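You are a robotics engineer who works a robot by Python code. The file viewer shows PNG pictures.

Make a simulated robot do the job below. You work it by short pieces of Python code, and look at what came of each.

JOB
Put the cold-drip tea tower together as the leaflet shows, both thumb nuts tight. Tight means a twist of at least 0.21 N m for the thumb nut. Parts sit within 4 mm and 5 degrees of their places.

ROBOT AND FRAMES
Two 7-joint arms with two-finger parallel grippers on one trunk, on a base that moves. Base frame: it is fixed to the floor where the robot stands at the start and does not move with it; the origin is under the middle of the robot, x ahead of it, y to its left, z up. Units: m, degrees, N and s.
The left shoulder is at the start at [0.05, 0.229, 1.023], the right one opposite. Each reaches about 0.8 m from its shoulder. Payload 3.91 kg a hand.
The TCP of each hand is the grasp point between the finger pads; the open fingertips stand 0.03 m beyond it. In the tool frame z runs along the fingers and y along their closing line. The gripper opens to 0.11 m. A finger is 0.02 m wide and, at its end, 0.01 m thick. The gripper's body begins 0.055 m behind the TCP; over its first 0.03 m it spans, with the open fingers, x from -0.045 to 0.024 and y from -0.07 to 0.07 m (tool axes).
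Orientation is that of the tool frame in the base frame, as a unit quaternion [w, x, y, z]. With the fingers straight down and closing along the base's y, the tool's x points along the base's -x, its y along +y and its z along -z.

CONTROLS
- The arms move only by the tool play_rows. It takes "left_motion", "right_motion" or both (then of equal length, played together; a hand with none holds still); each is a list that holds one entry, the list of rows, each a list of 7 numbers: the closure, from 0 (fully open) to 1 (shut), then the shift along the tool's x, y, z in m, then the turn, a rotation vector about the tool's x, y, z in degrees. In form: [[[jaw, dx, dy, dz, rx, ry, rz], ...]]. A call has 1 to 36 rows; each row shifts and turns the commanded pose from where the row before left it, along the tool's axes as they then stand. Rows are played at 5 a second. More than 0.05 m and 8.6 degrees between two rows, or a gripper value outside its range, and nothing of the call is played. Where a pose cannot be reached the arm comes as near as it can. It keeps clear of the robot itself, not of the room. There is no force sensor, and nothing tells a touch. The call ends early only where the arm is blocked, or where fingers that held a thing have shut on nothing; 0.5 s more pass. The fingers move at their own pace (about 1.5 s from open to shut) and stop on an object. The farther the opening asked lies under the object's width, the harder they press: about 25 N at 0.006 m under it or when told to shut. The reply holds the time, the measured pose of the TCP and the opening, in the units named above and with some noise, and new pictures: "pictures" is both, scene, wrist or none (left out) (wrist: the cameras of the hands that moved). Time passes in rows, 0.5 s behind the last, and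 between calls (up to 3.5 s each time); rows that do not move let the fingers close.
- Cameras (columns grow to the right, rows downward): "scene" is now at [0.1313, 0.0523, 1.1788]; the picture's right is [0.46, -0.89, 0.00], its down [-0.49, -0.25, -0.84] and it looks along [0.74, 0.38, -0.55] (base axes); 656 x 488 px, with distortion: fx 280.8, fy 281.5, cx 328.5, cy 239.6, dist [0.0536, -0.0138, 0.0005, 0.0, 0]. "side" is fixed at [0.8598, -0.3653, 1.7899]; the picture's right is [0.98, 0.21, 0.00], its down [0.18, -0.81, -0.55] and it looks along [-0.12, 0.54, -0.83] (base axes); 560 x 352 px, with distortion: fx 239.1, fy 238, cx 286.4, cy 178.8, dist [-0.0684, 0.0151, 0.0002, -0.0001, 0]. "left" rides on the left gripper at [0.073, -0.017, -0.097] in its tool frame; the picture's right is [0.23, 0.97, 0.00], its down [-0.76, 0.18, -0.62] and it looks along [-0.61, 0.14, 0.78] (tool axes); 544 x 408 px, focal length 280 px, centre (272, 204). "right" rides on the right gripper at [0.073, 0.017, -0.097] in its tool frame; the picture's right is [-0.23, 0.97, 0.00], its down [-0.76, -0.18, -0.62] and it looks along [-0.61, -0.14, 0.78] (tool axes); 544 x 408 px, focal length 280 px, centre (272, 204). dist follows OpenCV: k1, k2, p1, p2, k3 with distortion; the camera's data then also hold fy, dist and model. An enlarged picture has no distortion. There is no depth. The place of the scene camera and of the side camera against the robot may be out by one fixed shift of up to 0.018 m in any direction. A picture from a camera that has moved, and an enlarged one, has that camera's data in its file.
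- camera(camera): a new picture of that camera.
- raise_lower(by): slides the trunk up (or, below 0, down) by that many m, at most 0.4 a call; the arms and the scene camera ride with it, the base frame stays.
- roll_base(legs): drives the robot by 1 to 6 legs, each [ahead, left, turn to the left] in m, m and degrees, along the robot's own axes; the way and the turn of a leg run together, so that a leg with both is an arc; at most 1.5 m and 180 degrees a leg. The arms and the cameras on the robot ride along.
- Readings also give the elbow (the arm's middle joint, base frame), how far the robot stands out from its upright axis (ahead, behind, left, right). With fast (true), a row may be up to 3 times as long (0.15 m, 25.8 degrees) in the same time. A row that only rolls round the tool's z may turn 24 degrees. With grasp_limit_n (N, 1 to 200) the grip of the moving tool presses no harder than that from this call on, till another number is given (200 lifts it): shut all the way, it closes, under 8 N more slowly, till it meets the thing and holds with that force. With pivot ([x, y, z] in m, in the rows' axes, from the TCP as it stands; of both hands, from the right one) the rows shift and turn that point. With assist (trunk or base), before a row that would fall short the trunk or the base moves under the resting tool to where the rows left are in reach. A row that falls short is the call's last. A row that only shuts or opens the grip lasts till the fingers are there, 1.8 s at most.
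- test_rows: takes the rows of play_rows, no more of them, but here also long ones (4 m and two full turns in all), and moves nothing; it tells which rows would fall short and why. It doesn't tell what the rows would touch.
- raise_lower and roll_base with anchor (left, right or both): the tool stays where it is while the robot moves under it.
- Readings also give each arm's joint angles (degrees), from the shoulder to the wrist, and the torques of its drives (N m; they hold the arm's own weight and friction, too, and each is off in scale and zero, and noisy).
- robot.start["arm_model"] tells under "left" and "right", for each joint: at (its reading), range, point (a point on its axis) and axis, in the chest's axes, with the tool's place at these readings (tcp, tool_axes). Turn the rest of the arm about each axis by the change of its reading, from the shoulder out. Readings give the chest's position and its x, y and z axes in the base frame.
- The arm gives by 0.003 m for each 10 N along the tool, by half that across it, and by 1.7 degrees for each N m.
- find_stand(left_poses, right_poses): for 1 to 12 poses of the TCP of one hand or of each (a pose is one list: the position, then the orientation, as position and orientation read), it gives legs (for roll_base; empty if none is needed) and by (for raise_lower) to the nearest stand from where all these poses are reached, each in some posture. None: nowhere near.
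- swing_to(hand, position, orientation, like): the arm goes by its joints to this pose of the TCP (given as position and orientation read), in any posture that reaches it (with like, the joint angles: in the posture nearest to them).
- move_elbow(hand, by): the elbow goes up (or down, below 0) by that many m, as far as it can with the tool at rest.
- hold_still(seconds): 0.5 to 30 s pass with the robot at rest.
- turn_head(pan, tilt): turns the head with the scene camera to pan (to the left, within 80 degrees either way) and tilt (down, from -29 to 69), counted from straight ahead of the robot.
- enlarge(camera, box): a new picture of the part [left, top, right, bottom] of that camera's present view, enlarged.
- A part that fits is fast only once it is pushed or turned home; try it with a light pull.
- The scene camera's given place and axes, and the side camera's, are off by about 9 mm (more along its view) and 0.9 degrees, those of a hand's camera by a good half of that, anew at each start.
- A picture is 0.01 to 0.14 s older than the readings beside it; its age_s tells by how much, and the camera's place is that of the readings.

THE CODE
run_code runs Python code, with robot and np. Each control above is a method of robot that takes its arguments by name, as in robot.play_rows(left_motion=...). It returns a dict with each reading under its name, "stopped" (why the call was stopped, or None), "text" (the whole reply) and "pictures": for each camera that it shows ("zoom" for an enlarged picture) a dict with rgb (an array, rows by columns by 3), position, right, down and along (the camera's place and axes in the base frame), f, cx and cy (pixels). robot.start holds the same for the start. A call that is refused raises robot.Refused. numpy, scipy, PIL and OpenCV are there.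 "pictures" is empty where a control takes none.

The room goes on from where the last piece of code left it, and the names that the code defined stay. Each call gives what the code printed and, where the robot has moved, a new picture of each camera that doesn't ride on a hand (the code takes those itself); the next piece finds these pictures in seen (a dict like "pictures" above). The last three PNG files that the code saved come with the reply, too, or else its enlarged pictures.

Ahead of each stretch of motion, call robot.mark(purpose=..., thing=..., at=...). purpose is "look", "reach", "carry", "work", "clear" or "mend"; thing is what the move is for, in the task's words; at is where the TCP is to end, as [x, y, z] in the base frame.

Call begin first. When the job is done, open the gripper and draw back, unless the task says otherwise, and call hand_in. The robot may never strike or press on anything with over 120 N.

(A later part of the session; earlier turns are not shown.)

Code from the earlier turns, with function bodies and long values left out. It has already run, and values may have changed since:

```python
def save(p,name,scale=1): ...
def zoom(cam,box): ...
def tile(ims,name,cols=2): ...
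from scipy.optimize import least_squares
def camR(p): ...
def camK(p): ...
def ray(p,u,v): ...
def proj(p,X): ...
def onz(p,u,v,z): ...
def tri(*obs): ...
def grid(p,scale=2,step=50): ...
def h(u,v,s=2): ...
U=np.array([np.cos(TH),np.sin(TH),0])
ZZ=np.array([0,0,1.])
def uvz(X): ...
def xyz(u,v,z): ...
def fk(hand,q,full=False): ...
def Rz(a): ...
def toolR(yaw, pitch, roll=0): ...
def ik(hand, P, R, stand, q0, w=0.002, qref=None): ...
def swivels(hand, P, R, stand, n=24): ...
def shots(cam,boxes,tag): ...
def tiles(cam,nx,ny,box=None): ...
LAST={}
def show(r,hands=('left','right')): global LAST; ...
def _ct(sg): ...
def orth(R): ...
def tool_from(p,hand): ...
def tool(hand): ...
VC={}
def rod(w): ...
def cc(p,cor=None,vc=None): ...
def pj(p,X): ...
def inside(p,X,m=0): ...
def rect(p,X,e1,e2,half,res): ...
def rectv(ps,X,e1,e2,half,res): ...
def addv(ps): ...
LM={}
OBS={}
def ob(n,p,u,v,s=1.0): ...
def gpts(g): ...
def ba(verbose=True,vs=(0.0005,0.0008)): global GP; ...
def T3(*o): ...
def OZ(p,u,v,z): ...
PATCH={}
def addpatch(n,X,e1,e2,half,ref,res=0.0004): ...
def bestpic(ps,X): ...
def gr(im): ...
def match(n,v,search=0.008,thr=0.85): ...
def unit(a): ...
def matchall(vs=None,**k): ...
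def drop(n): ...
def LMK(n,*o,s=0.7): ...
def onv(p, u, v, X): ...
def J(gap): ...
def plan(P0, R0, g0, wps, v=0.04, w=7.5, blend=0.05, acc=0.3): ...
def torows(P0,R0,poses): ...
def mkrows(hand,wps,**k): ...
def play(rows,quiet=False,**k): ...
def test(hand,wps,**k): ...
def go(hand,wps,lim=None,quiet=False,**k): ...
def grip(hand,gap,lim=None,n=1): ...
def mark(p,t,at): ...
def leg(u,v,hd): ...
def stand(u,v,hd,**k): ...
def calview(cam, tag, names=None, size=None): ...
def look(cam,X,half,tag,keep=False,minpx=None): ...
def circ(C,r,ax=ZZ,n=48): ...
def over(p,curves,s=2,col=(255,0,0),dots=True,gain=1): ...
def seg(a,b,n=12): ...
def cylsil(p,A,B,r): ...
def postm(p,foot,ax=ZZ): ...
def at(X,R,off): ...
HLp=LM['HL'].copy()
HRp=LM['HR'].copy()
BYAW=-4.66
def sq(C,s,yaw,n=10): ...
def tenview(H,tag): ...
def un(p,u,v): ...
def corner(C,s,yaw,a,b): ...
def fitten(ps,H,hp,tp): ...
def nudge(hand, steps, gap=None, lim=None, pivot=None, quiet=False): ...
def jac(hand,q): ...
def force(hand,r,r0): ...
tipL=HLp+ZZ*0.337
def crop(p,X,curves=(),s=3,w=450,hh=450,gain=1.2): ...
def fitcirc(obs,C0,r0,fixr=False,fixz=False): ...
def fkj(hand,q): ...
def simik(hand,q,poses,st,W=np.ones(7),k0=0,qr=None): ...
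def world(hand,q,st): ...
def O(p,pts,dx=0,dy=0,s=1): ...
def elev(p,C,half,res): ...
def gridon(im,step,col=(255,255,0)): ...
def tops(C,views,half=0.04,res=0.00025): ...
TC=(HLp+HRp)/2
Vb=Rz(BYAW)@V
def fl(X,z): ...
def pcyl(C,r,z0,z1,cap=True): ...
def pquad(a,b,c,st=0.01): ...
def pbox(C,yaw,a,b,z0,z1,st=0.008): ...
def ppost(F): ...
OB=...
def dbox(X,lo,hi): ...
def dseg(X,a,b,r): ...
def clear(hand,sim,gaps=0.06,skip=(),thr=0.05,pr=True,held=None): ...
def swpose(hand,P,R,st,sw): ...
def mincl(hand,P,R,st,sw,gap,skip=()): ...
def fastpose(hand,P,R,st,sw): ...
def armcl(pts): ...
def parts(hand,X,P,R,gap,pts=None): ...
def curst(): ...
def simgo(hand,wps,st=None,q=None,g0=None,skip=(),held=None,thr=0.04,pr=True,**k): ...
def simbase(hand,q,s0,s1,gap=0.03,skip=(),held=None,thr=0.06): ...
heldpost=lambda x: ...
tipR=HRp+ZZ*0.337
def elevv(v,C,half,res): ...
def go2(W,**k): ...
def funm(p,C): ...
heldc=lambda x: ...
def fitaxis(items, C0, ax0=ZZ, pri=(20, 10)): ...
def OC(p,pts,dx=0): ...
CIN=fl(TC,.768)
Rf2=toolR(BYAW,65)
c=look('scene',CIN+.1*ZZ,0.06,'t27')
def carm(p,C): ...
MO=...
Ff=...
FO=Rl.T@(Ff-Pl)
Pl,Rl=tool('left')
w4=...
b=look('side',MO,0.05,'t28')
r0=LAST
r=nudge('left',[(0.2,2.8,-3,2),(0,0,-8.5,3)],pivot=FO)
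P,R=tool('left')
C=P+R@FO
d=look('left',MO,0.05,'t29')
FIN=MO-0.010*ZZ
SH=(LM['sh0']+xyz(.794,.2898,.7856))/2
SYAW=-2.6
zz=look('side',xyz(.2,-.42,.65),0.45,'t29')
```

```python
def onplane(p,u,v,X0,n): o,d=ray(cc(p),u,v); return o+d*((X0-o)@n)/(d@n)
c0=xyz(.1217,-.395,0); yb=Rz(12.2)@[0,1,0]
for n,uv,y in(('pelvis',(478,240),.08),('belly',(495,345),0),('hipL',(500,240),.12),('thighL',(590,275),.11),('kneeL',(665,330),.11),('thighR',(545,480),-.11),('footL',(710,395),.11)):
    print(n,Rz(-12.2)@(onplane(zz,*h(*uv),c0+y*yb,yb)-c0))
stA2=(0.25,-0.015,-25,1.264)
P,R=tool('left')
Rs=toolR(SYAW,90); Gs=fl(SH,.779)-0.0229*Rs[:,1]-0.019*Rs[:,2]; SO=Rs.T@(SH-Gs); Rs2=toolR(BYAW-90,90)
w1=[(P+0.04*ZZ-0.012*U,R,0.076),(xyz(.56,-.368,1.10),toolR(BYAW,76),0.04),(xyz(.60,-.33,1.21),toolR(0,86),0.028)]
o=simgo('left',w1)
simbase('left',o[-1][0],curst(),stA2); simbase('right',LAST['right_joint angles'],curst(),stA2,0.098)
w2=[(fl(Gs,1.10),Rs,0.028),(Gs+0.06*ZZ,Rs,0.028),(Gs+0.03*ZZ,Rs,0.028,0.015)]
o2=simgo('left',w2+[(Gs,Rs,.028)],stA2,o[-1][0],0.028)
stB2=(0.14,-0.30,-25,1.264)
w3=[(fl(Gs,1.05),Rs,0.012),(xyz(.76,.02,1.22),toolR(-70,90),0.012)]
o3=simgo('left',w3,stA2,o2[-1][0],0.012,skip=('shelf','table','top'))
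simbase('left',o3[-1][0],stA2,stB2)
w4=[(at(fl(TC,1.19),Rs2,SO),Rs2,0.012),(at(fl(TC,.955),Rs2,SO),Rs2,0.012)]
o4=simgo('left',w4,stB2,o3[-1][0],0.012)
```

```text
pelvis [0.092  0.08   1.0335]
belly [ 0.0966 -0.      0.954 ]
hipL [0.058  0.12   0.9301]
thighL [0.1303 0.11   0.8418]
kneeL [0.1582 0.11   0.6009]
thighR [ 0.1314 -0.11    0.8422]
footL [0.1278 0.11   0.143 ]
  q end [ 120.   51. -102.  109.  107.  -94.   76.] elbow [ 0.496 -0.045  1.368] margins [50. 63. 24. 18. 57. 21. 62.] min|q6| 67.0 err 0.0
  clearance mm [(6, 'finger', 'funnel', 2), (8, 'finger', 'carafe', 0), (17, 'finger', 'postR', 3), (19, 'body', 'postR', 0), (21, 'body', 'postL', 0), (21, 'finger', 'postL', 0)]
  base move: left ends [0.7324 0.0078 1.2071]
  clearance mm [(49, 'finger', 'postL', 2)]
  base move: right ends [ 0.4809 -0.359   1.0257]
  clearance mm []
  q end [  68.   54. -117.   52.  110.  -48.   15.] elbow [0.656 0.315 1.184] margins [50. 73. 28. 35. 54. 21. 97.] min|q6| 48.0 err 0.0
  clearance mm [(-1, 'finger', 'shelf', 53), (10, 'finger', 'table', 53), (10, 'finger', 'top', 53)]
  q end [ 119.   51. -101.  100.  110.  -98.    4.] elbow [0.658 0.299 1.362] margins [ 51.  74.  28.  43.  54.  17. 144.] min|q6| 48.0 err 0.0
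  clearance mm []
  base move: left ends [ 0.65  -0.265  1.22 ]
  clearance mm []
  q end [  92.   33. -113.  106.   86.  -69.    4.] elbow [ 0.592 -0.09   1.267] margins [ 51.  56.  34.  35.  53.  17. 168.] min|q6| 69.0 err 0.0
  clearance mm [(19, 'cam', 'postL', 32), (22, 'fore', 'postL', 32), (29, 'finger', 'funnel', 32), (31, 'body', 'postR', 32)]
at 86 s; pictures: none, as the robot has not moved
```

```python
for stA2 in [(0.205,-0.01,-40,1.264),(0.205,0.02,-40,1.264),(0.205,0.03,-47,1.264)]:
    print(stA2)
    w1=[(P+0.04*ZZ-0.012*U,R,0.076),(xyz(.56,-.368,1.10),toolR(BYAW,76),0.04),(xyz(.63,-.28,1.215),toolR(5,86),0.028),(xyz(.70,-.03,1.20),toolR(15,90),0.028)]
    o=simgo('left',w1,pr=stA2[1]<0)
    simbase('left',o[-1][0],curst(),stA2); simbase('right',LAST['right_joint angles'],curst(),stA2,0.098)
    w2=[(fl(Gs,1.02),Rs,0.028),(Gs+0.06*ZZ,Rs,0.028),(Gs+0.03*ZZ,Rs,0.028,0.015)]
    o2=simgo('left',w2+[(Gs,Rs,.028)],stA2,o[-1][0],0.028,thr=0.07,skip=('table','top','glassbox'))
    w3=[(fl(Gs,1.05),Rs,0.012),(xyz(.76,-.05,1.21),toolR(-55,90),0.012),(at(fl(TC,1.19),Rs2,SO),Rs2,0.012),(at(fl(TC,.955),Rs2,SO),Rs2,0.012)]
    o3=simgo('left',w3,stA2,o2[-1][0],0.012,skip=('shelf','table','top'))
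```

```text
(0.205, -0.01, -40, 1.264)
  q end [ 123.   76. -108.   78.   94. -105.   35.] elbow [0.422 0.053 1.311] margins [47. 63. 24. 18. 60. 10. 62.] min|q6| 67.0 err 0.0
  clearance mm [(5, 'finger', 'postL', 23), (6, 'finger', 'funnel', 2), (8, 'finger', 'carafe', 0), (17, 'finger', 'postR', 3), (19, 'body', 'postR', 0), (21, 'body', 'postL', 0)]
  base move: left ends [0.8754 0.1333 1.1971]
  clearance mm []
  base move: right ends [ 0.339  -0.4021  1.0257]
  clearance mm []
  q end [  67.   66. -129.   47.  133.  -43.    2.] elbow [0.663 0.267 1.199] margins [ 48.  56.  14.  45.  31.  10. 137.] min|q6| 43.0 err 0.0
  clearance mm [(-1, 'finger', 'shelf', 37), (68, 'body', 'shelf', 39)]
  q end [  89.   -2. -111.   62.  100.  -71.    7.] elbow [ 0.61  -0.086  1.252] margins [ 48.  21.  13.  44.  31.  17. 147.] min|q6| 43.0 err 0.0
  clearance mm [(17, 'fore', 'postL', 103), (19, 'cam', 'postL', 103), (29, 'finger', 'funnel', 103), (31, 'body', 'postR', 103)]
(0.205, 0.02, -40, 1.264)
  base move: left ends [0.8754 0.1633 1.1971]
  clearance mm []
  base move: right ends [ 0.339  -0.3721  1.0257]
  clearance mm []
  q end [  69.   65. -127.   50.  127.  -43.    9.] elbow [0.667 0.291 1.2  ] margins [ 48.  58.  17.  48.  37.  10. 137.] min|q6| 43.0 err 0.0
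  clearance mm [(-1, 'finger', 'shelf', 36), (68, 'body', 'shelf', 38)]
  q end [  87.   -8. -110.   49.  101.  -73.    1.] elbow [ 0.582 -0.08   1.241] margins [ 50.  15.  16.  46.  37.  19. 144.] min|q6| 43.0 err 0.0
  clearance mm [(16, 'fore', 'postL', 103), (19, 'cam', 'postL', 100), (29, 'finger', 'funnel', 103), (31, 'body', 'postR', 103)]
(0.205, 0.03, -47, 1.264)
  base move: left ends [0.8879 0.0906 1.1971]
  clearance mm []
  base move: right ends [ 0.2903 -0.3755  1.0257]
  clearance mm []
  q end [  75.   72. -142.   56.  139.  -37.    5.] elbow [0.687 0.275 1.22 ] margins [ 48.  46.   0.  54.  25.  10. 137.] min|q6| 37.0 err 0.0001
  clearance mm [(-1, 'finger', 'shelf', 39), (68, 'body', 'shelf', 42)]
  q end [  88.    1. -110.   57.  100.  -72.    7.] elbow [ 0.61  -0.084  1.247] margins [ 47.  24.   0.  41.  26.  15. 142.] min|q6| 37.0 err 0.0005
  clearance mm [(16, 'fore', 'postL', 103), (19, 'cam', 'postL', 100), (29, 'finger', 'funnel', 103), (31, 'body', 'postR', 103)]
at 86 s; pictures: none, as the robot has not moved
```

```python
stA2=(0.205,0.0,-40,1.264)
w1=[(P+0.04*ZZ-0.012*U,R,0.076),(xyz(.565,-.368,1.20),toolR(BYAW,80),0.04),(xyz(.63,-.26,1.215),toolR(5,86),0.028),(xyz(.70,-.03,1.20),toolR(15,90),0.028)]
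o=simgo('left',w1)
go('left',w1)
c=look('scene',MO,0.05,'t30'); b=look('side',MO,0.05,'t30')
tile([crop(p,MO,funm(p,FIN)[:1]+carm(p,MO-.126*ZZ)[:2],s=s,w=650,hh=650) for p,s in((b,4),(c,2))],'a.png')
mark('reach','lower shelf',Gs)
stand(*stA2[:3])
w2=[(fl(Gs,0.98),Rs,0.028),(Gs+0.035*ZZ,Rs,0.028,0.025)]
simgo('left',w2)
go('left',w2)
def shm(C,R=None,rh=.0095):
    R=Rz(32+SYAW) if R is None else R; c=[C+R@[a*.108,b*.029,0] for a,b in((1,1),(1,-1),(-1,-1),(-1,1))]
    return [seg(c[i],c[(i+1)%4],12 if i%2==0 else 40) for i in range(4)]+[circ(C,.0195,R[:,2])]+[circ(C+s*.085*R[:,0],rh,R[:,2],24) for s in(-1,1)]
d=look('left',SH,0.06,'t31'); save(over(d,shm(SH),gain=1.2),'b.png')
```

```text
q end [ 122.   76. -107.   78.   94. -105.   35.] elbow [0.422 0.053 1.311] margins [48. 63. 24. 18. 60. 10. 62.] min|q6| 67.0 err 0.0
  clearance mm [(6, 'finger', 'funnel', 2), (8, 'finger', 'carafe', 0), (17, 'finger', 'postR', 3), (19, 'body', 'postR', 0), (21, 'body', 'postL', 0), (21, 'finger', 'postL', 0)]
20 rows: every row is in reach
t 90.3 stopped: None base [0.3127, -0.2708, 12.2] chest [0.3126, -0.2736, 1.2617] out [0.472, 0.295, 0.602, 0.591]
  left uvz [ 0.6982 -0.0276  1.201 ] gap 0.0279 q [122.1, 75.9, -106.6, 77.1, 93.9, -106.1, 35.2] elbow [0.424 0.052 1.308] tq [11.39, -3.8, 4.16, -1.94, -0.15, -0.01, 0.05]
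  at [ 0.6992 -0.0269  1.2015] err mm [-0.8  3.1  1.5] deg [0.23 0.15 0.12]
t 94.3 stopped: None base [0.1715, 0.104, -8.1] chest [0.172, 0.1052, 1.263] out [0.472, 0.295, 0.601, 0.592]
  left uvz [0.8721 0.1403 1.2029] gap 0.0279 q [122.1, 75.9, -106.6, 77.1, 93.9, -106.1, 35.3] elbow [0.64  0.314 1.31 ] tq [10.45, -3.99, 4.02, -1.32, -0.11, 0.1, 0.16]
  right uvz [ 0.3342 -0.3948  1.0293] gap 0.0977 q [100.7, 76.7, -117.6, 137.1, -108.6, 49.4, -164.6] elbow [-0.031 -0.492  1.27 ] tq [5.5, -0.82, 4.26, 1.42, -0.05, -0.48, -0.02]
stand [ 0.2006 -0.0027] -40.1
  q end [  76.   71. -129.   55.  123.  -46.    9.] elbow [0.656 0.293 1.223] margins [ 48.  58.  17.  53.  41.   9. 137.] min|q6| 46.0 err 0.0
  clearance mm [(18, 'finger', 'shelf', 36), (23, 'finger', 'top', 36)]
16 rows: every row is in reach
t 97.9 stopped: None base [0.1715, 0.1042, -8.1] chest [0.1721, 0.1055, 1.2629] out [0.414, 0.295, 0.699, 0.591]
  left uvz [0.879  0.2632 0.8331] gap 0.0279 q [70.2, 72.3, -119.9, 54.3, 118.3, -48.3, 10.3] elbow [0.652 0.296 1.214] tq [9.07, 3.48, 2.44, -3.97, -0.05, 0.09, 0.09]
  at [0.8787 0.2631 0.8322] err mm [ 0.7  0.2 -0.8] deg [-0.04  0.12  0.05]
at 98 s; pictures: scene, side, a.png, b.png
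```

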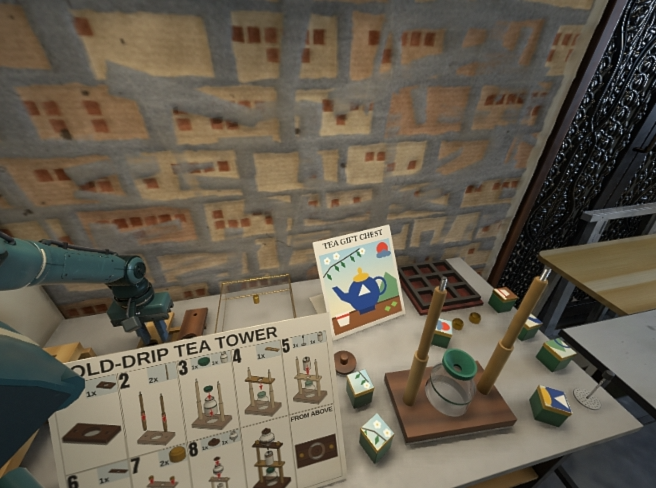

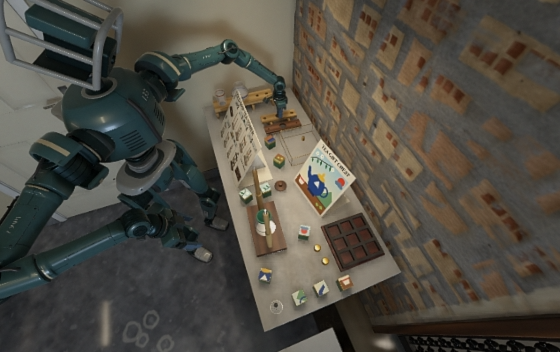

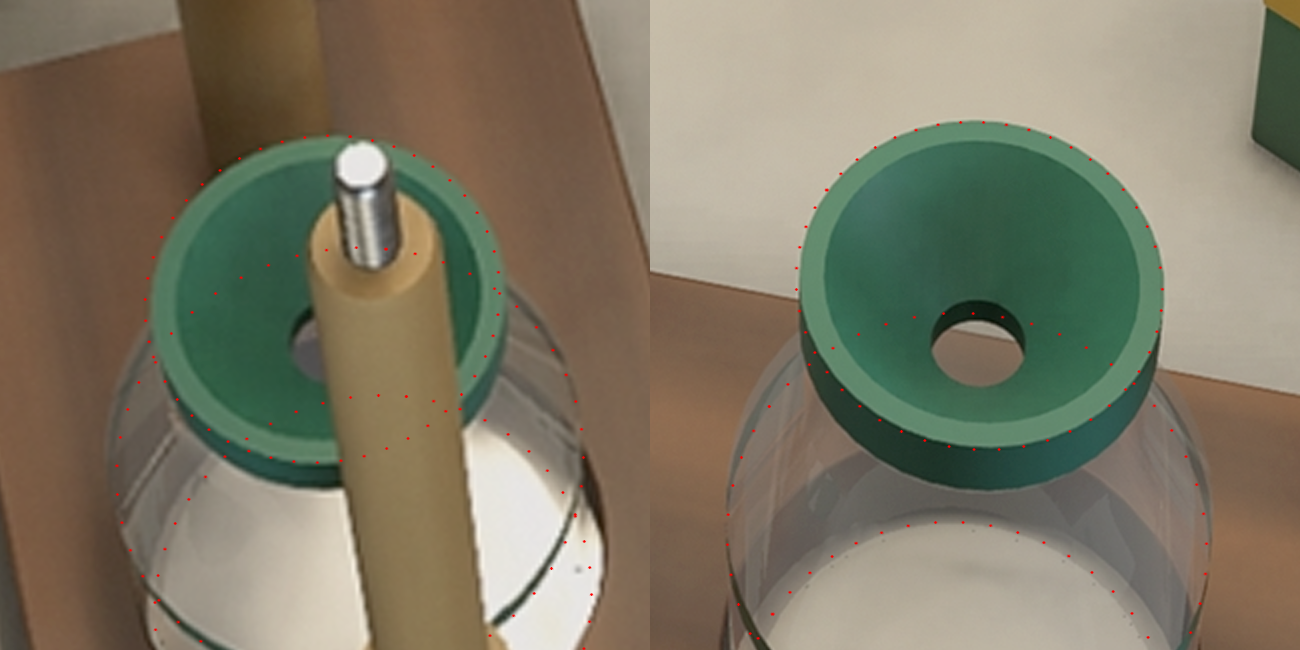

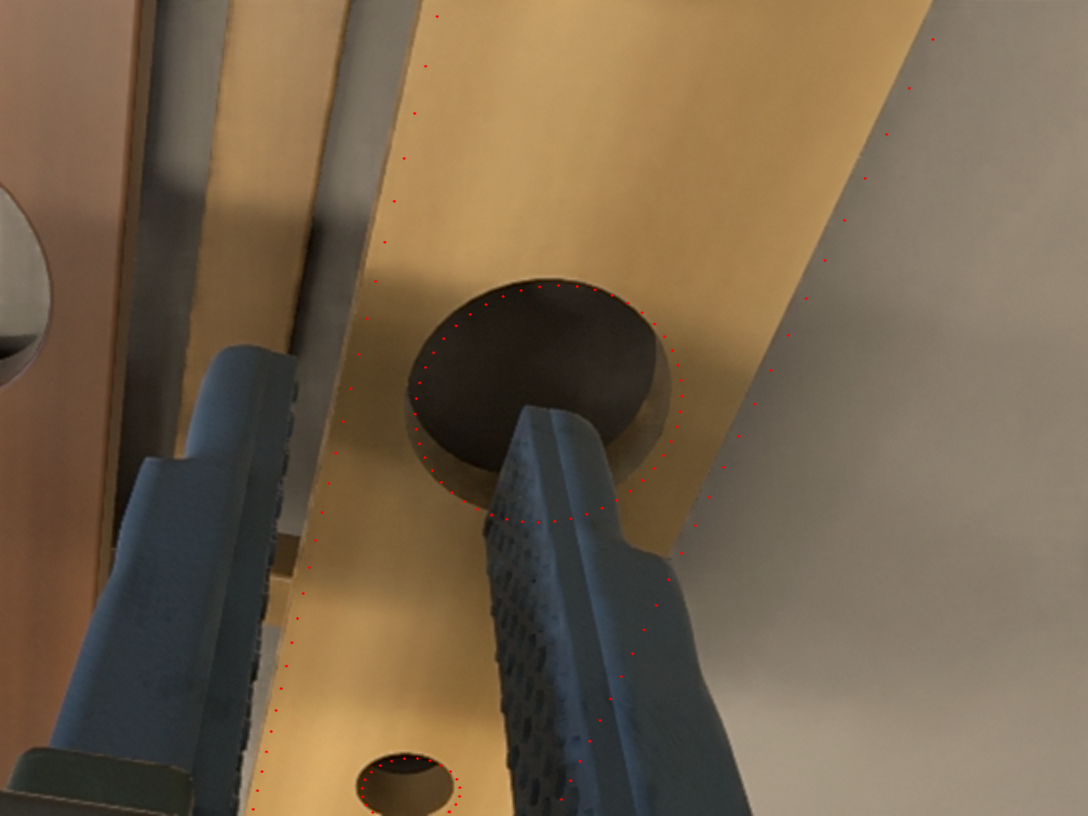

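```python
Cs,_=fitcirc(O(d,[(550,278),(405,400),(671,392),(450,318),(635,305),(440,483),(640,468)],s=2),SH,.0195,fixr=True)
Cs,_=fitcirc(O(d,[(550,278),(405,400),(671,392),(450,318),(635,305),(440,483),(640,468)],s=2),SH,.0195,fixz=True)
_=fitcirc(O(d,[(405,753),(356,785),(454,788),(375,761),(438,762)],s=2),LM['sh0'],.0095,fixz=True)
_=fitcirc(O(d,[(656,355),(640,410),(610,442),(490,472),(440,452),(412,410)],s=2),Cs-0.012*ZZ,.0195,fixr=True)
for uv in((419,3),(320,460),(246,810),(932,2),(672,552)): print(uvz(OZ(d,*h(*uv),.7855)))
for z in(.763,.767,.771): print(z,uvz(OZ(d,*h(322,150),z)),uvz(OZ(d,*h(209,150),z)))
```

```text
circle [0.8786 0.2843 0.7849] d mm [-0.46 -1.39 -0.67] r 19.5 rms 0.18
circle [0.8782 0.2842 0.7855] d mm [-0.8  -1.55  0.  ] r 19.41 rms 0.17
circle [0.963  0.2806 0.7855] d mm [-1.08 -1.05  0.  ] r 9.45 rms 0.06
circle [0.878  0.2836 0.7743] d mm [-0.27 -0.6   0.74] r 19.5 rms 0.22
[0.8297 0.2566 0.7855]
[0.8933 0.254  0.7855]
[0.9752 0.2511 0.7855]
[0.8186 0.3154 0.7855]
[0.8999 0.3123 0.7855]
0.763 [0.8551 0.2476 0.763 ] [0.8581 0.2314 0.763 ]
0.767 [0.8539 0.2477 0.767 ] [0.8568 0.2319 0.767 ]
0.771 [0.8527 0.2477 0.771 ] [0.8556 0.2323 0.771 ]
at 98 s; pictures: none, as the robot has not moved
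```

```python
Gs=fl(Cs,.8008)-0.0229*Rs[:,1]
go('left',[(Gs,Rs,0.026)],v=0.012)
r0=LAST
grip('left',0.0,n=2)
P,R=tool('left'); SO=R.T@(Cs-P); print(SO); SO[:2]=[0,0.029-LAST['left_finger_gap']/2]; SR=Rs.T@Rz(32+SYAW)
mark('carry','lower shelf',at(fl(TC,.955),Rs2,SO))
r=nudge('left',[(0,0,3,1),(0,0,27,3)]); force('left',r,r0)
P,R=tool('left')
d=look('left',P+R@SO,0.06,'t32'); b=look('side',P+R@SO,0.08,'t32'); save(over(d,shm(P+R@SO,R@SR),gain=1.2),'b.png'); save(over(b,shm(P+R@SO,R@SR),gain=1.2),'a.png')
```

```text
6 rows: every row is in reach
t 99.3 stopped: None base [0.1715, 0.1042, -8.1] chest [0.1721, 0.1055, 1.2629] out [0.414, 0.295, 0.696, 0.591]
  left uvz [0.8772 0.2608 0.8026] gap 0.0279 q [63.0, 67.7, -117.6, 48.2, 123.7, -45.7, 6.6] elbow [0.655 0.278 1.195] tq [9.83, 4.86, 1.67, -3.57, -0.11, 0.12, 0.14]
  at [0.8775 0.2598 0.8019] err mm [ 0.3 -1.5  1.1] deg [ 0.02  0.11 -0.07]
t 100.3 stopped: None base [0.1715, 0.1042, -8.1] chest [0.172, 0.1054, 1.2629] out [0.414, 0.295, 0.696, 0.591]
  left uvz [0.8768 0.2614 0.8031] gap 0.0115 q [63.3, 68.2, -117.8, 49.0, 123.2, -45.2, 7.1] elbow [0.657 0.282 1.195] tq [10.04, 4.33, 1.93, -3.39, -0.03, 0.05, 0.07]
[0.0006 0.0235 0.017 ]
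t 101.6 stopped: None base [0.1715, 0.1042, -8.1] chest [0.1721, 0.1056, 1.2632] out [0.414, 0.295, 0.696, 0.591]
  left uvz [0.8764 0.2621 0.8307] gap 0.0115 q [71.2, 72.5, -121.5, 55.3, 118.6, -47.2, 10.6] elbow [0.652 0.297 1.22 ] tq [9.39, 3.31, 2.26, -3.81, -0.05, 0.14, 0.11]
  moved mm [-0.2 -0.1 28.6] deg [-0.24  0.01 -0.14] now [0.8776 0.2605 0.8312]
  hand pushes (N, uvz) [ 4.1 -1.2 -3. ] twist [ 0.11  0.74 -0.03]
at 102 s; pictures: scene, side, b.png, a.png
```

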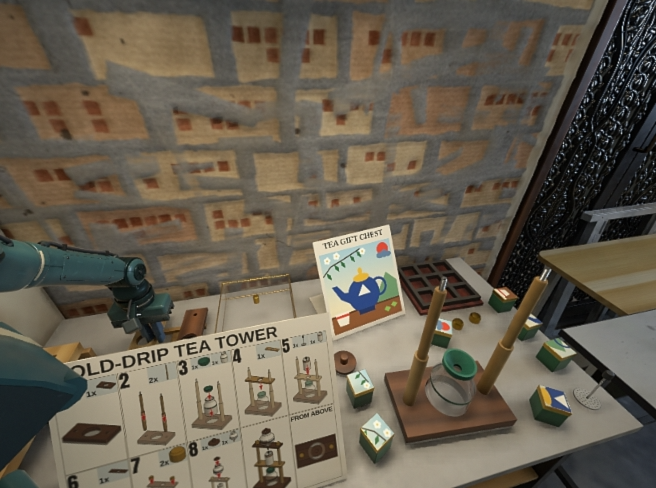

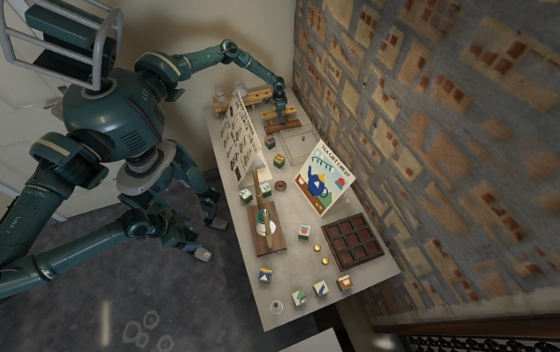

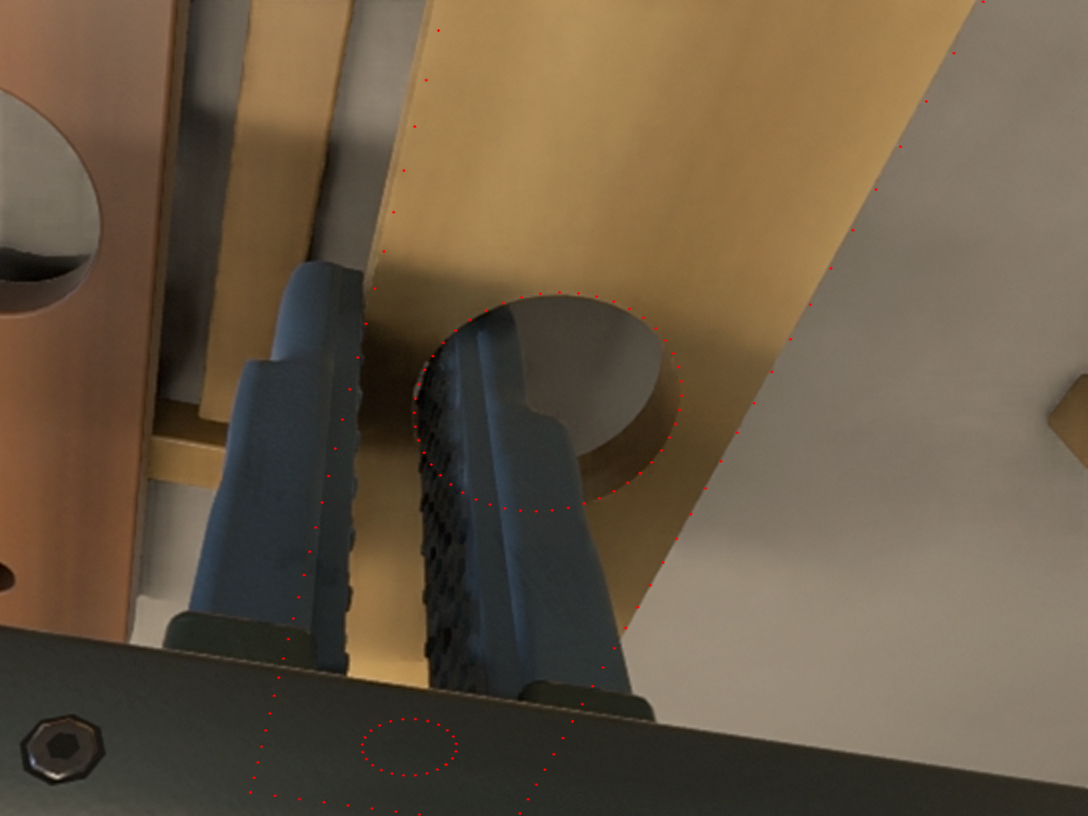

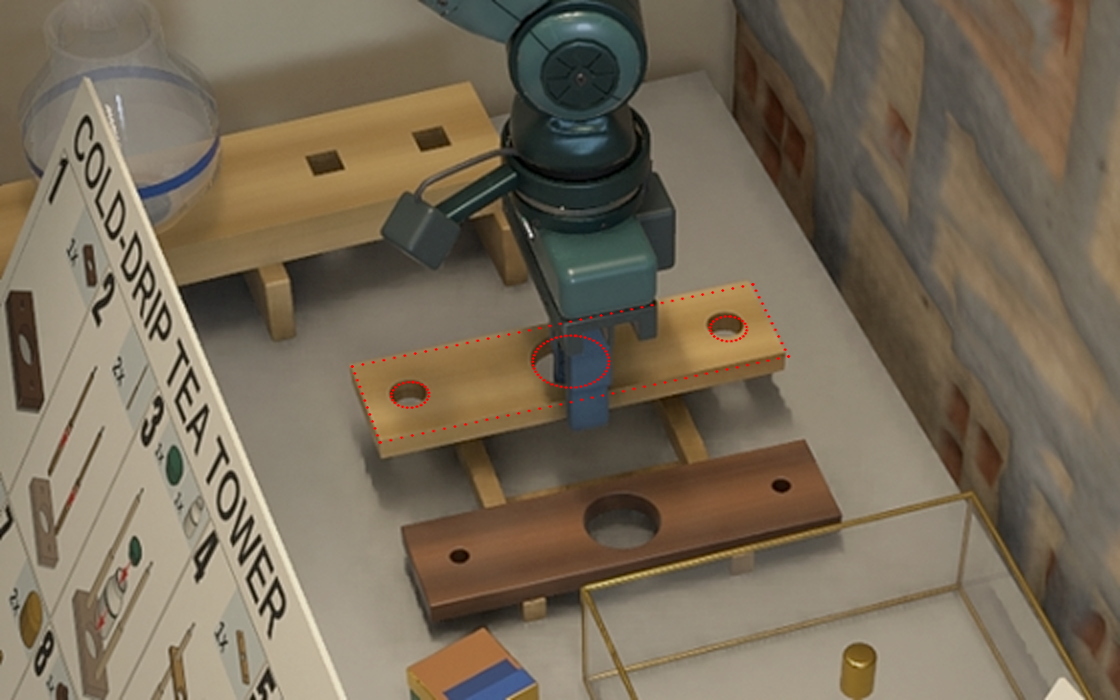

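```python
calview('scene','t32')
tp=[look(c,X,0.02,'t32') for c in('scene','side') for X in(tipL,tipR)]
tile([crop(p,X,[circ(X,.003,n=12)],s=4,w=320,hh=320) for p,X in zip(tp,(tipL,tipR)*2)],'c.png',4)
heldsh=lambda x:dbox(x-SO,[-.108,-.029,0],[.108,.029,.012])
w3=[(xyz(.875,.24,1.09),toolR(-8,90),0),(xyz(.76,-.05,1.205),toolR(-55,90),0),(at(fl(TC,1.19),Rs2,SO),Rs2,0),(at(fl(TC,1.151),Rs2,SO),Rs2,0,0.012)]
o3=simgo('left',w3,skip=('shelf','table','top'),held=heldsh,blend=0.06)
go('left',w3,blend=0.06)
def shview(tag,rh=.0095,cams=('scene','side')):
    P,R=tool('left'); C=P+R@SO; print('shelf - tower mm',(uvz(C-TC)*1e3).round(1),'z',C[2].round(4)); ps=[]; ims=[]
    for c in cams:
        for s in(1,-1):
            X=C+s*.085*Vb; p=look(c,X,0.035,tag); ps.append(p); ims.append(crop(p,X,shm(C,R@SR,rh)+[circ(tipL,.003,n=12),circ(tipR,.003,n=12)],s=2 if c=='scene' else 3,w=650,hh=550))
    tile(ims,'a.png'); return ps
ps=shview('t33')
```

```text
('scene', 't32') 27; 
scene median image offset mm [-1.21 -0.29] spread [0.31 0.16]
  q end [104.  -0. -94.  59. 104. -94.   5.] elbow [ 0.604 -0.071  1.335] margins [ 58.  22.  25.  46.  46.  14. 147.] min|q6| 47.0 err 0.0
  clearance mm [(9, 'held', 'postL', 85), (9, 'held', 'postR', 85)]
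30 rows: every row is in reach
t 107.9 stopped: None base [0.1715, 0.1042, -8.1] chest [0.1719, 0.1047, 1.2627] out [0.58, 0.295, 0.295, 0.591]
  left uvz [ 0.5715 -0.3682  1.1659] gap 0.0114 q [103.1, -0.6, -93.2, 58.9, 102.9, -94.2, 5.3] elbow [ 0.603 -0.074  1.33 ] tq [17.83, 1.44, 3.63, -2.99, -0.05, 0.06, 0.09]
  at [ 0.5721 -0.3692  1.1655] err mm [ 1.6 -0.4 -2.5] deg [ 0.29 -0.11  0.24]
shelf - tower mm [  1.7  -0.2 355.8] z 1.1485
at 108 s; pictures: scene, side, c.png, a.png
```

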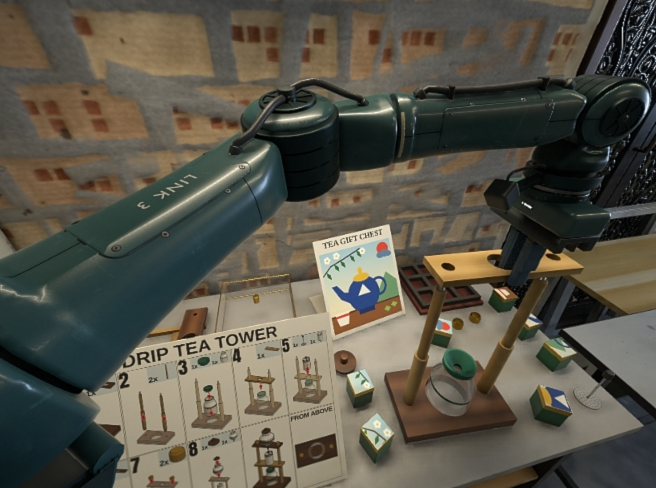

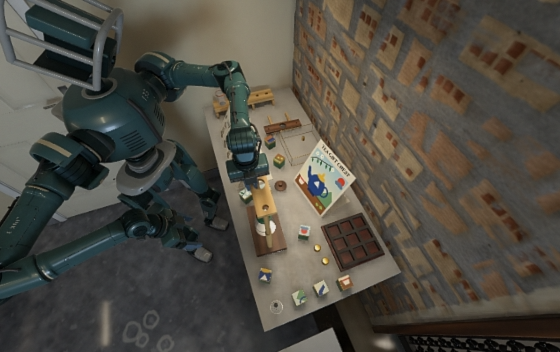

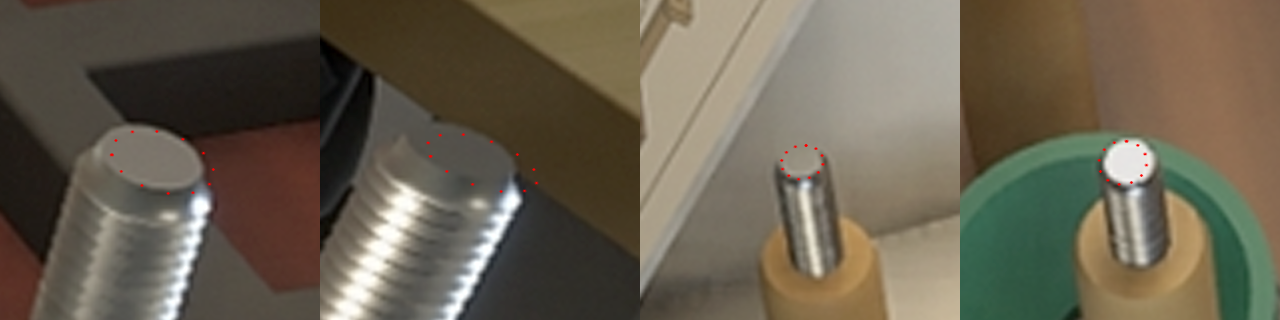

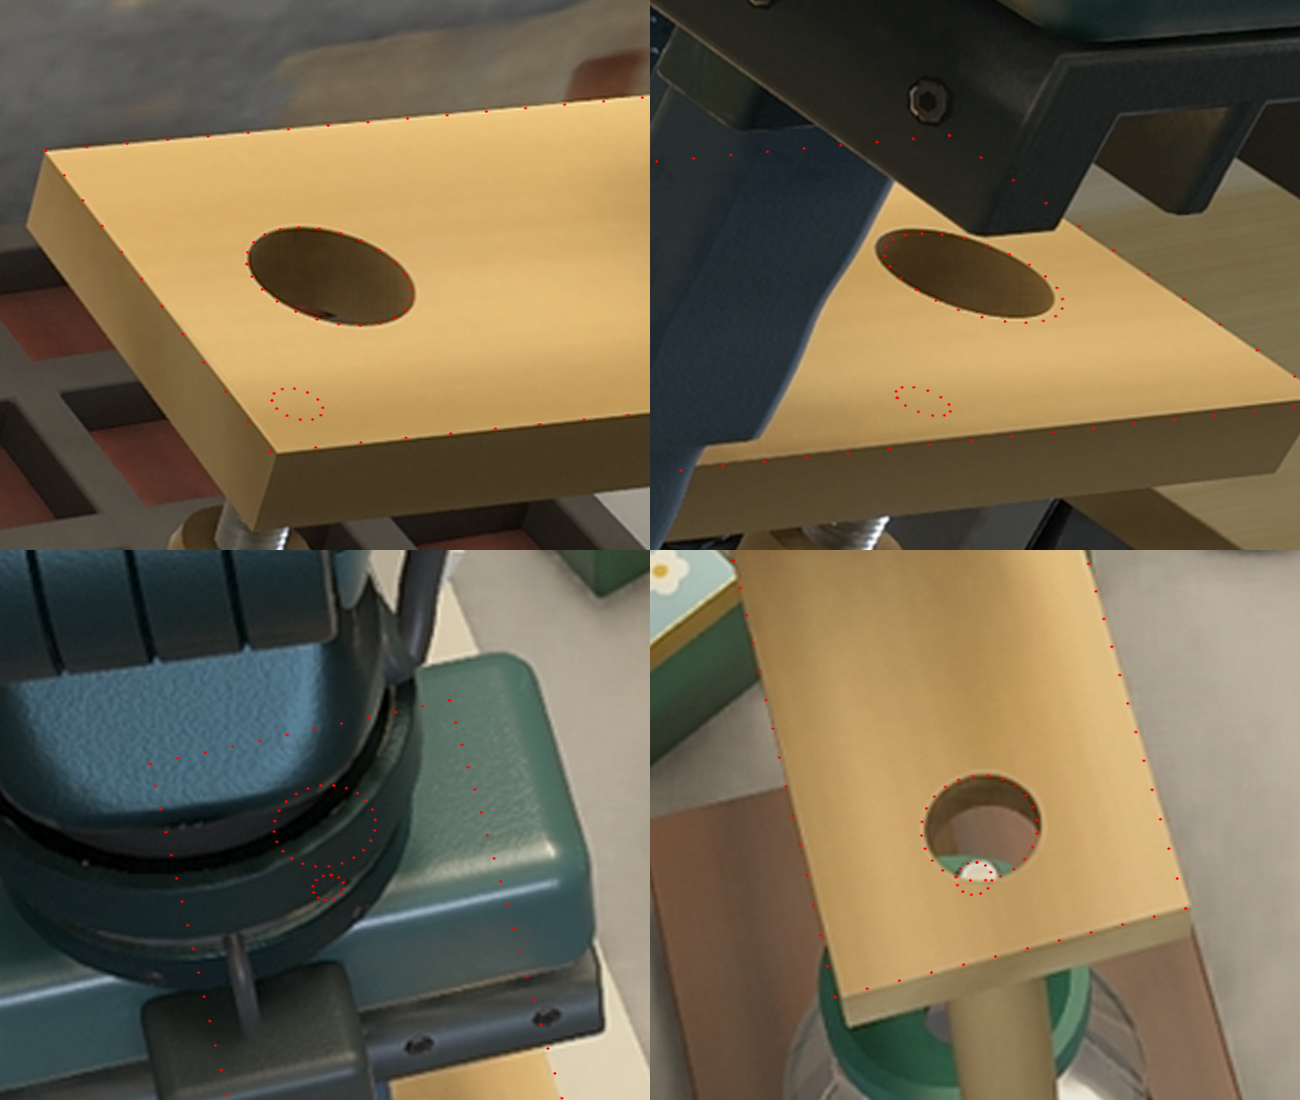

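```python
def localize(cam,tag,again=True):
    if again: calview(cam,tag)
    v=(cam,tag); it=[(LM[k[0]],o) for k,o in OBS.items() if k[1]==v]
    if len(it)<4: print('few landmarks',len(it)); return
    s=least_squares(lambda x:np.r_[np.concatenate([(pj(cc(o[0],vc=x/1e3),X)-o[1:3])/0.3 for X,o in it]),x[:3]/1.2,x[3:]/0.5],np.zeros(6),loss='soft_l1'); VC[v]=s.x/1e3; print('view fix',uvz(s.x[:3]).round(2),s.x[3:].round(2),'rms',(np.std(s.fun[:-6])*.3).round(2))
for k in('HL','HR'): PATCH.pop(k,None)
for k in('sh0','sh2','sh3','sh5'): PATCH.pop(k,None)
localize('scene','t32',False); localize('scene','t33')
tipL,e=T3((tp[0],*un(tp[0],151,156)),(tp[2],*un(tp[2],161,162))); print(uvz(tipL),uvz(tipL-HLp)*1e3,e)
tipR,e=T3((tp[1],*un(tp[1],143,154)),(tp[3],*un(tp[3],170,162))); print(uvz(tipR),uvz(tipR-HRp)*1e3,e)
def fitpose(pts,C0,R0,pri=(3,1.5)):
    def pose(x): return C0+xyz(*x[:3])/1e3,rod(np.radians(xyz(*x[3:])))@R0
    def f(x):
        C,R=pose(x); return np.r_[np.concatenate([(pj(cc(p),C+R@np.array(m))-un(p,u,v))/0.8 for m,p,u,v in pts]),x[:3]/pri[0],x[3:]/pri[1]]
    s=least_squares(f,np.zeros(6)); print('d',s.x.round(2),'res',(s.fun[:-6]*.8).round(1)); return pose(s.x)
def shreport(C,Rr_):
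    for n,s,t in(('L',-1,tipL),('R',1,tipR)): print(n,'hole - tip mm',(uvz(C+s*.085*Rr_[:,0]-t)*1e3).round(1))
    print('up',np.degrees(uvz(Rr_[:,2])[:2]).round(2))
P,R=tool('left'); print(uvz((R@SR)[:,0]),uvz((R@SR)[:,1]))
Cs,Rsf=fitpose([((-.085,0,0),ps[0],331.5,276),((-.108,.029,0),ps[0],46,151),((-.108,-.029,0),ps[0],276,453),((.085,0,0),ps[1],315,273.5),((.085,0,0),ps[3],333,276.5),((.108,-.029,0),ps[3],191,448),((.108,.029,0),ps[3],539,357)],P+R@SO,R@SR)
shreport(Cs,Rsf)
```

```text
view fix [-0.   -0.8  -0.63] [-0.46 -0.07  0.03] rms 0.09
('scene', 't33') 25; 
scene median image offset mm [-1.29 -0.05] spread [0.26 0.15]
view fix [ 0.02 -0.97 -0.45] [-0.32 -0.11  0.03] rms 0.08
[ 0.6004 -0.286   1.1298] [ -0.0917   0.0077 337.0534] [0.0001 0.0001]
[ 0.5875 -0.4555  1.1294] [  0.8649  -0.1941 336.6881] [0.0001 0.0001]
[-0.077  -0.997  -0.0053] [ 0.997  -0.0771  0.0016]
d [-0.47 -0.19  0.39  0.29  0.03  0.67] res [-0.3 -0.2 -0.4 -0.   0.3  0.1  0.1 -0.1 -0.2  0.4 -0.3  0.2  0.3 -0.1]
L hole - tip mm [-0.  -0.2 20. ]
R hole - tip mm [ 1.7 -0.4 18.6]
up [-0.08 -0.58]
at 108 s; pictures: 624_zoom.png, 625_zoom.png, 626_zoom.png
```

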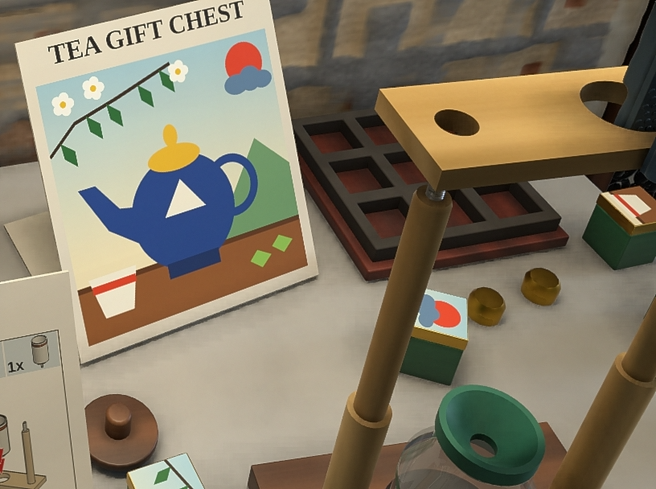

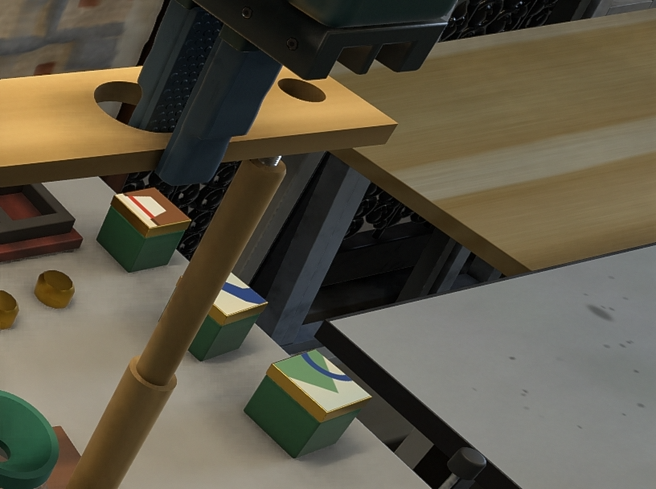

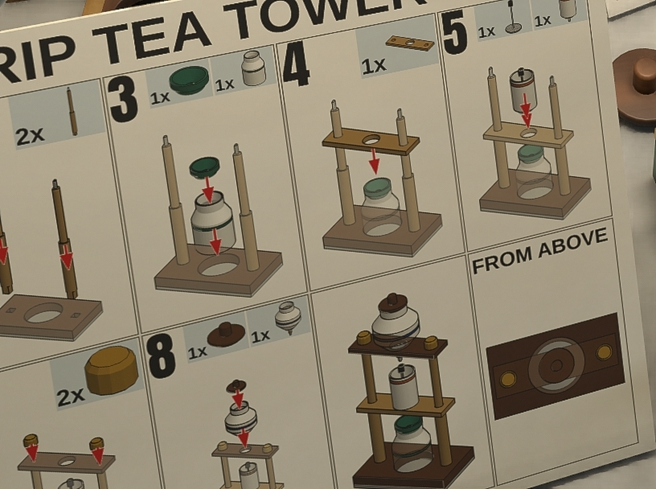

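```python
r0=LAST; P,R=tool('left'); SO=R.T@(Cs-P); SR=R.T@Rsf
r=nudge('left',[(-0.85,0.3,-8,2,(-0.5,0,-0.57)),(0,0,-19,4)],pivot=SO)
ps=shview('t34'); localize('scene','t34')
```

```text
t 109.5 stopped: None base [0.1715, 0.1042, -8.1] chest [0.1719, 0.1047, 1.2632] out [0.578, 0.295, 0.295, 0.591]
  left uvz [ 0.571  -0.3689  1.1398] gap 0.0114 q [101.1, 0.3, -95.2, 61.5, 102.3, -90.6, 6.0] elbow [ 0.608 -0.07   1.325] tq [18.02, 1.43, 4.08, -2.24, -0.13, 0.17, 0.17]
  moved mm [ -1.5   0.2 -26. ] deg [-0.51  0.2  -0.57] now [ 0.5706 -0.3686  1.1396]
shelf - tower mm [ -0.3  -0.2 330.1] z 1.1229
('scene', 't34') 24; 
scene median image offset mm [-1.28 -0.07] spread [0.29 0.19]
view fix [ 0.11 -0.93 -0.5 ] [-0.46 -0.05  0.09] rms 0.1
at 110 s; pictures: scene, side, a.png
```

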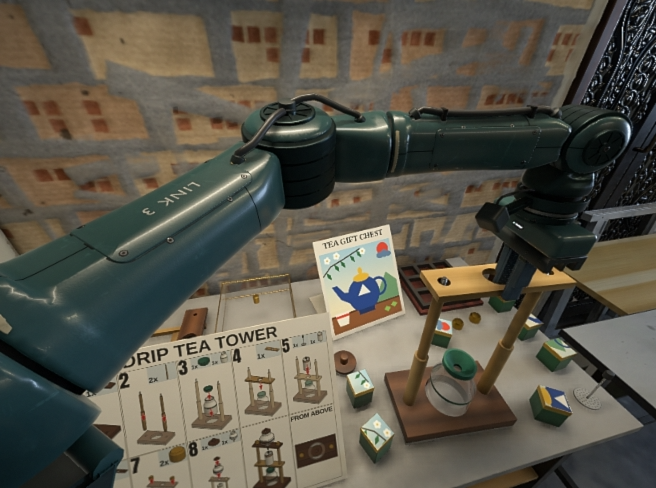

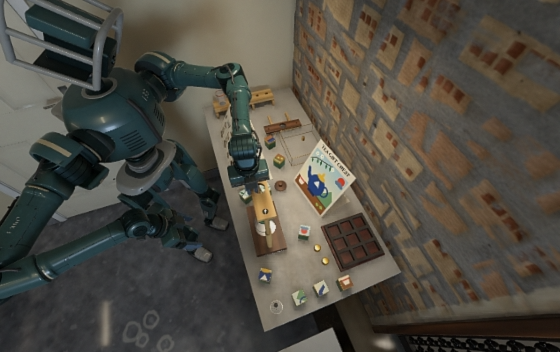

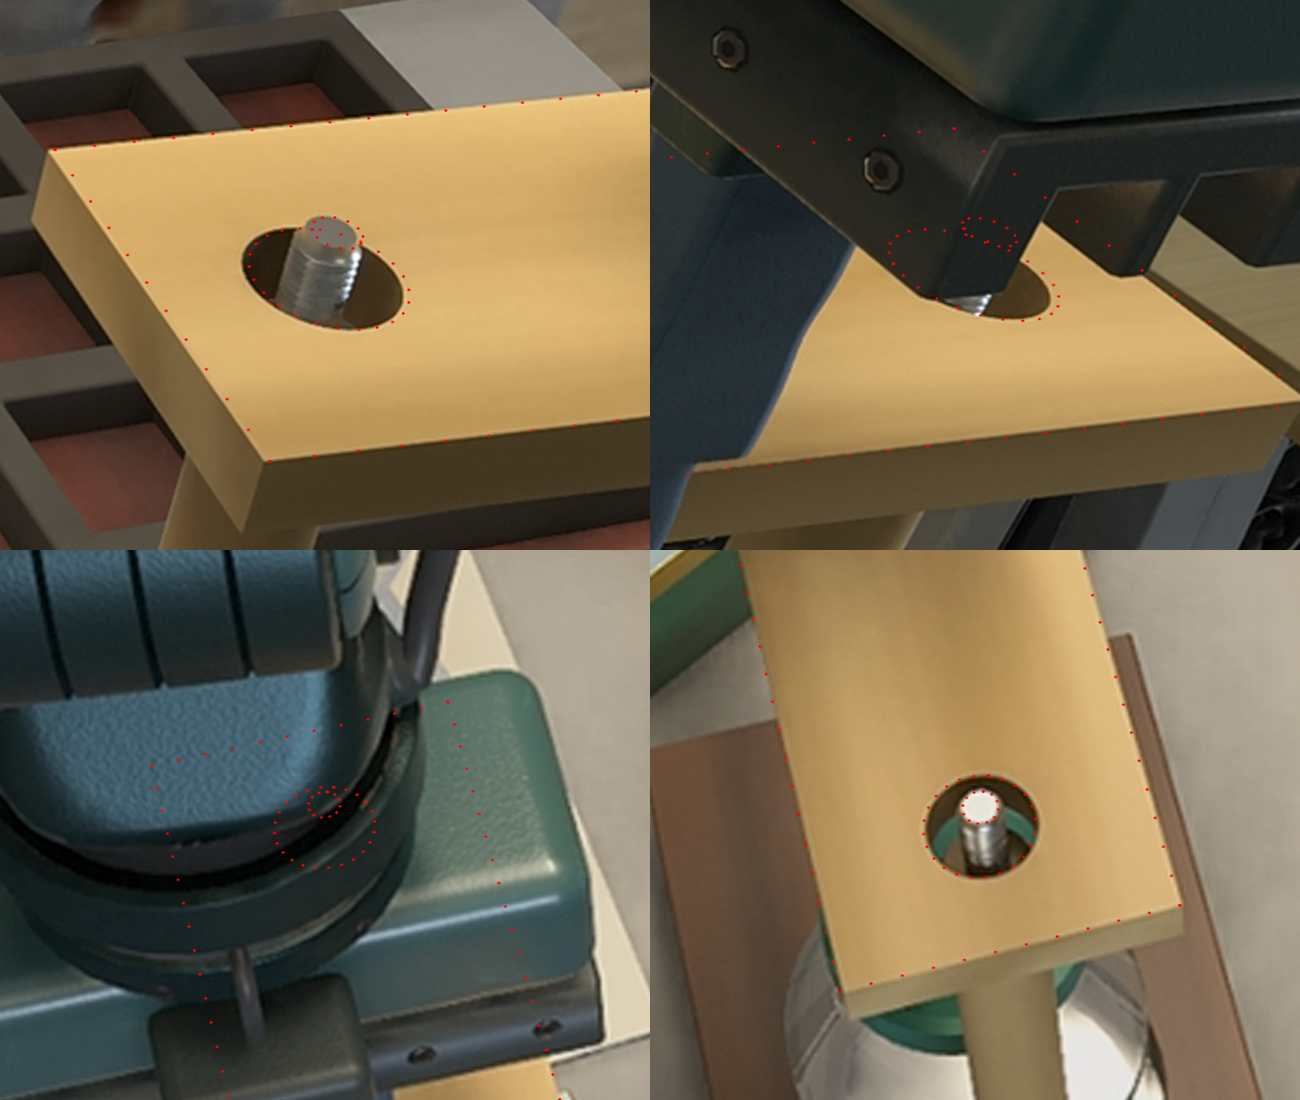

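```python
P,R=tool('left')
Cs,Rsf=fitpose([((-.085,0,0),ps[0],323,278.5),((-.108,.029,0),ps[0],49,150),((-.108,-.029,0),ps[0],263,461),((.085,0,0),ps[3],332,277),((.108,-.029,0),ps[3],193,444),((.108,.029,0),ps[3],532,354)],P+R@SO,R@SR)
shreport(Cs,Rsf); SO=R.T@(Cs-P); SR=R.T@Rsf
e=-uvz(Cs-(tipL+tipR)/2)*1e3; r0=LAST
r=nudge('left',[(e[0],e[1],-3,1),(0,0,-10,4)],pivot=SO); force('left',r,r0)
ps=shview('t35')
```

```text
d [ 0.3  -0.28 -0.33 -0.09 -0.03  0.07] res [-0.2 -0.2 -0.1 -0.1  0.3  0.3  0.   0.1 -0.2 -0.5  0.1  0.5]
L hole - tip mm [-0.5 -0.4 -7.3]
R hole - tip mm [-0.2 -0.4 -6.8]
up [0.09 0.02]
t 110.8 stopped: None base [0.1715, 0.1042, -8.1] chest [0.1719, 0.1047, 1.2632] out [0.577, 0.295, 0.295, 0.591]
  left uvz [ 0.5711 -0.3682  1.1262] gap 0.0114 q [99.9, 0.6, -95.7, 62.4, 101.4, -89.5, 6.4] elbow [ 0.61  -0.071  1.313] tq [17.88, 1.6, 4.03, -1.93, -0.11, 0.14, 0.09]
  moved mm [ -0.7   0.3 -12.7] deg [ 0.01  0.05 -0.  ] now [ 0.57   -0.3684  1.1268]
  hand pushes (N, uvz) [-0.2  1.3 -0.3] twist [-0.22 -0.02 -0.08]
shelf - tower mm [ -0.7  -0.2 317.1] z 1.1098
at 111 s; pictures: scene, side, a.png
```

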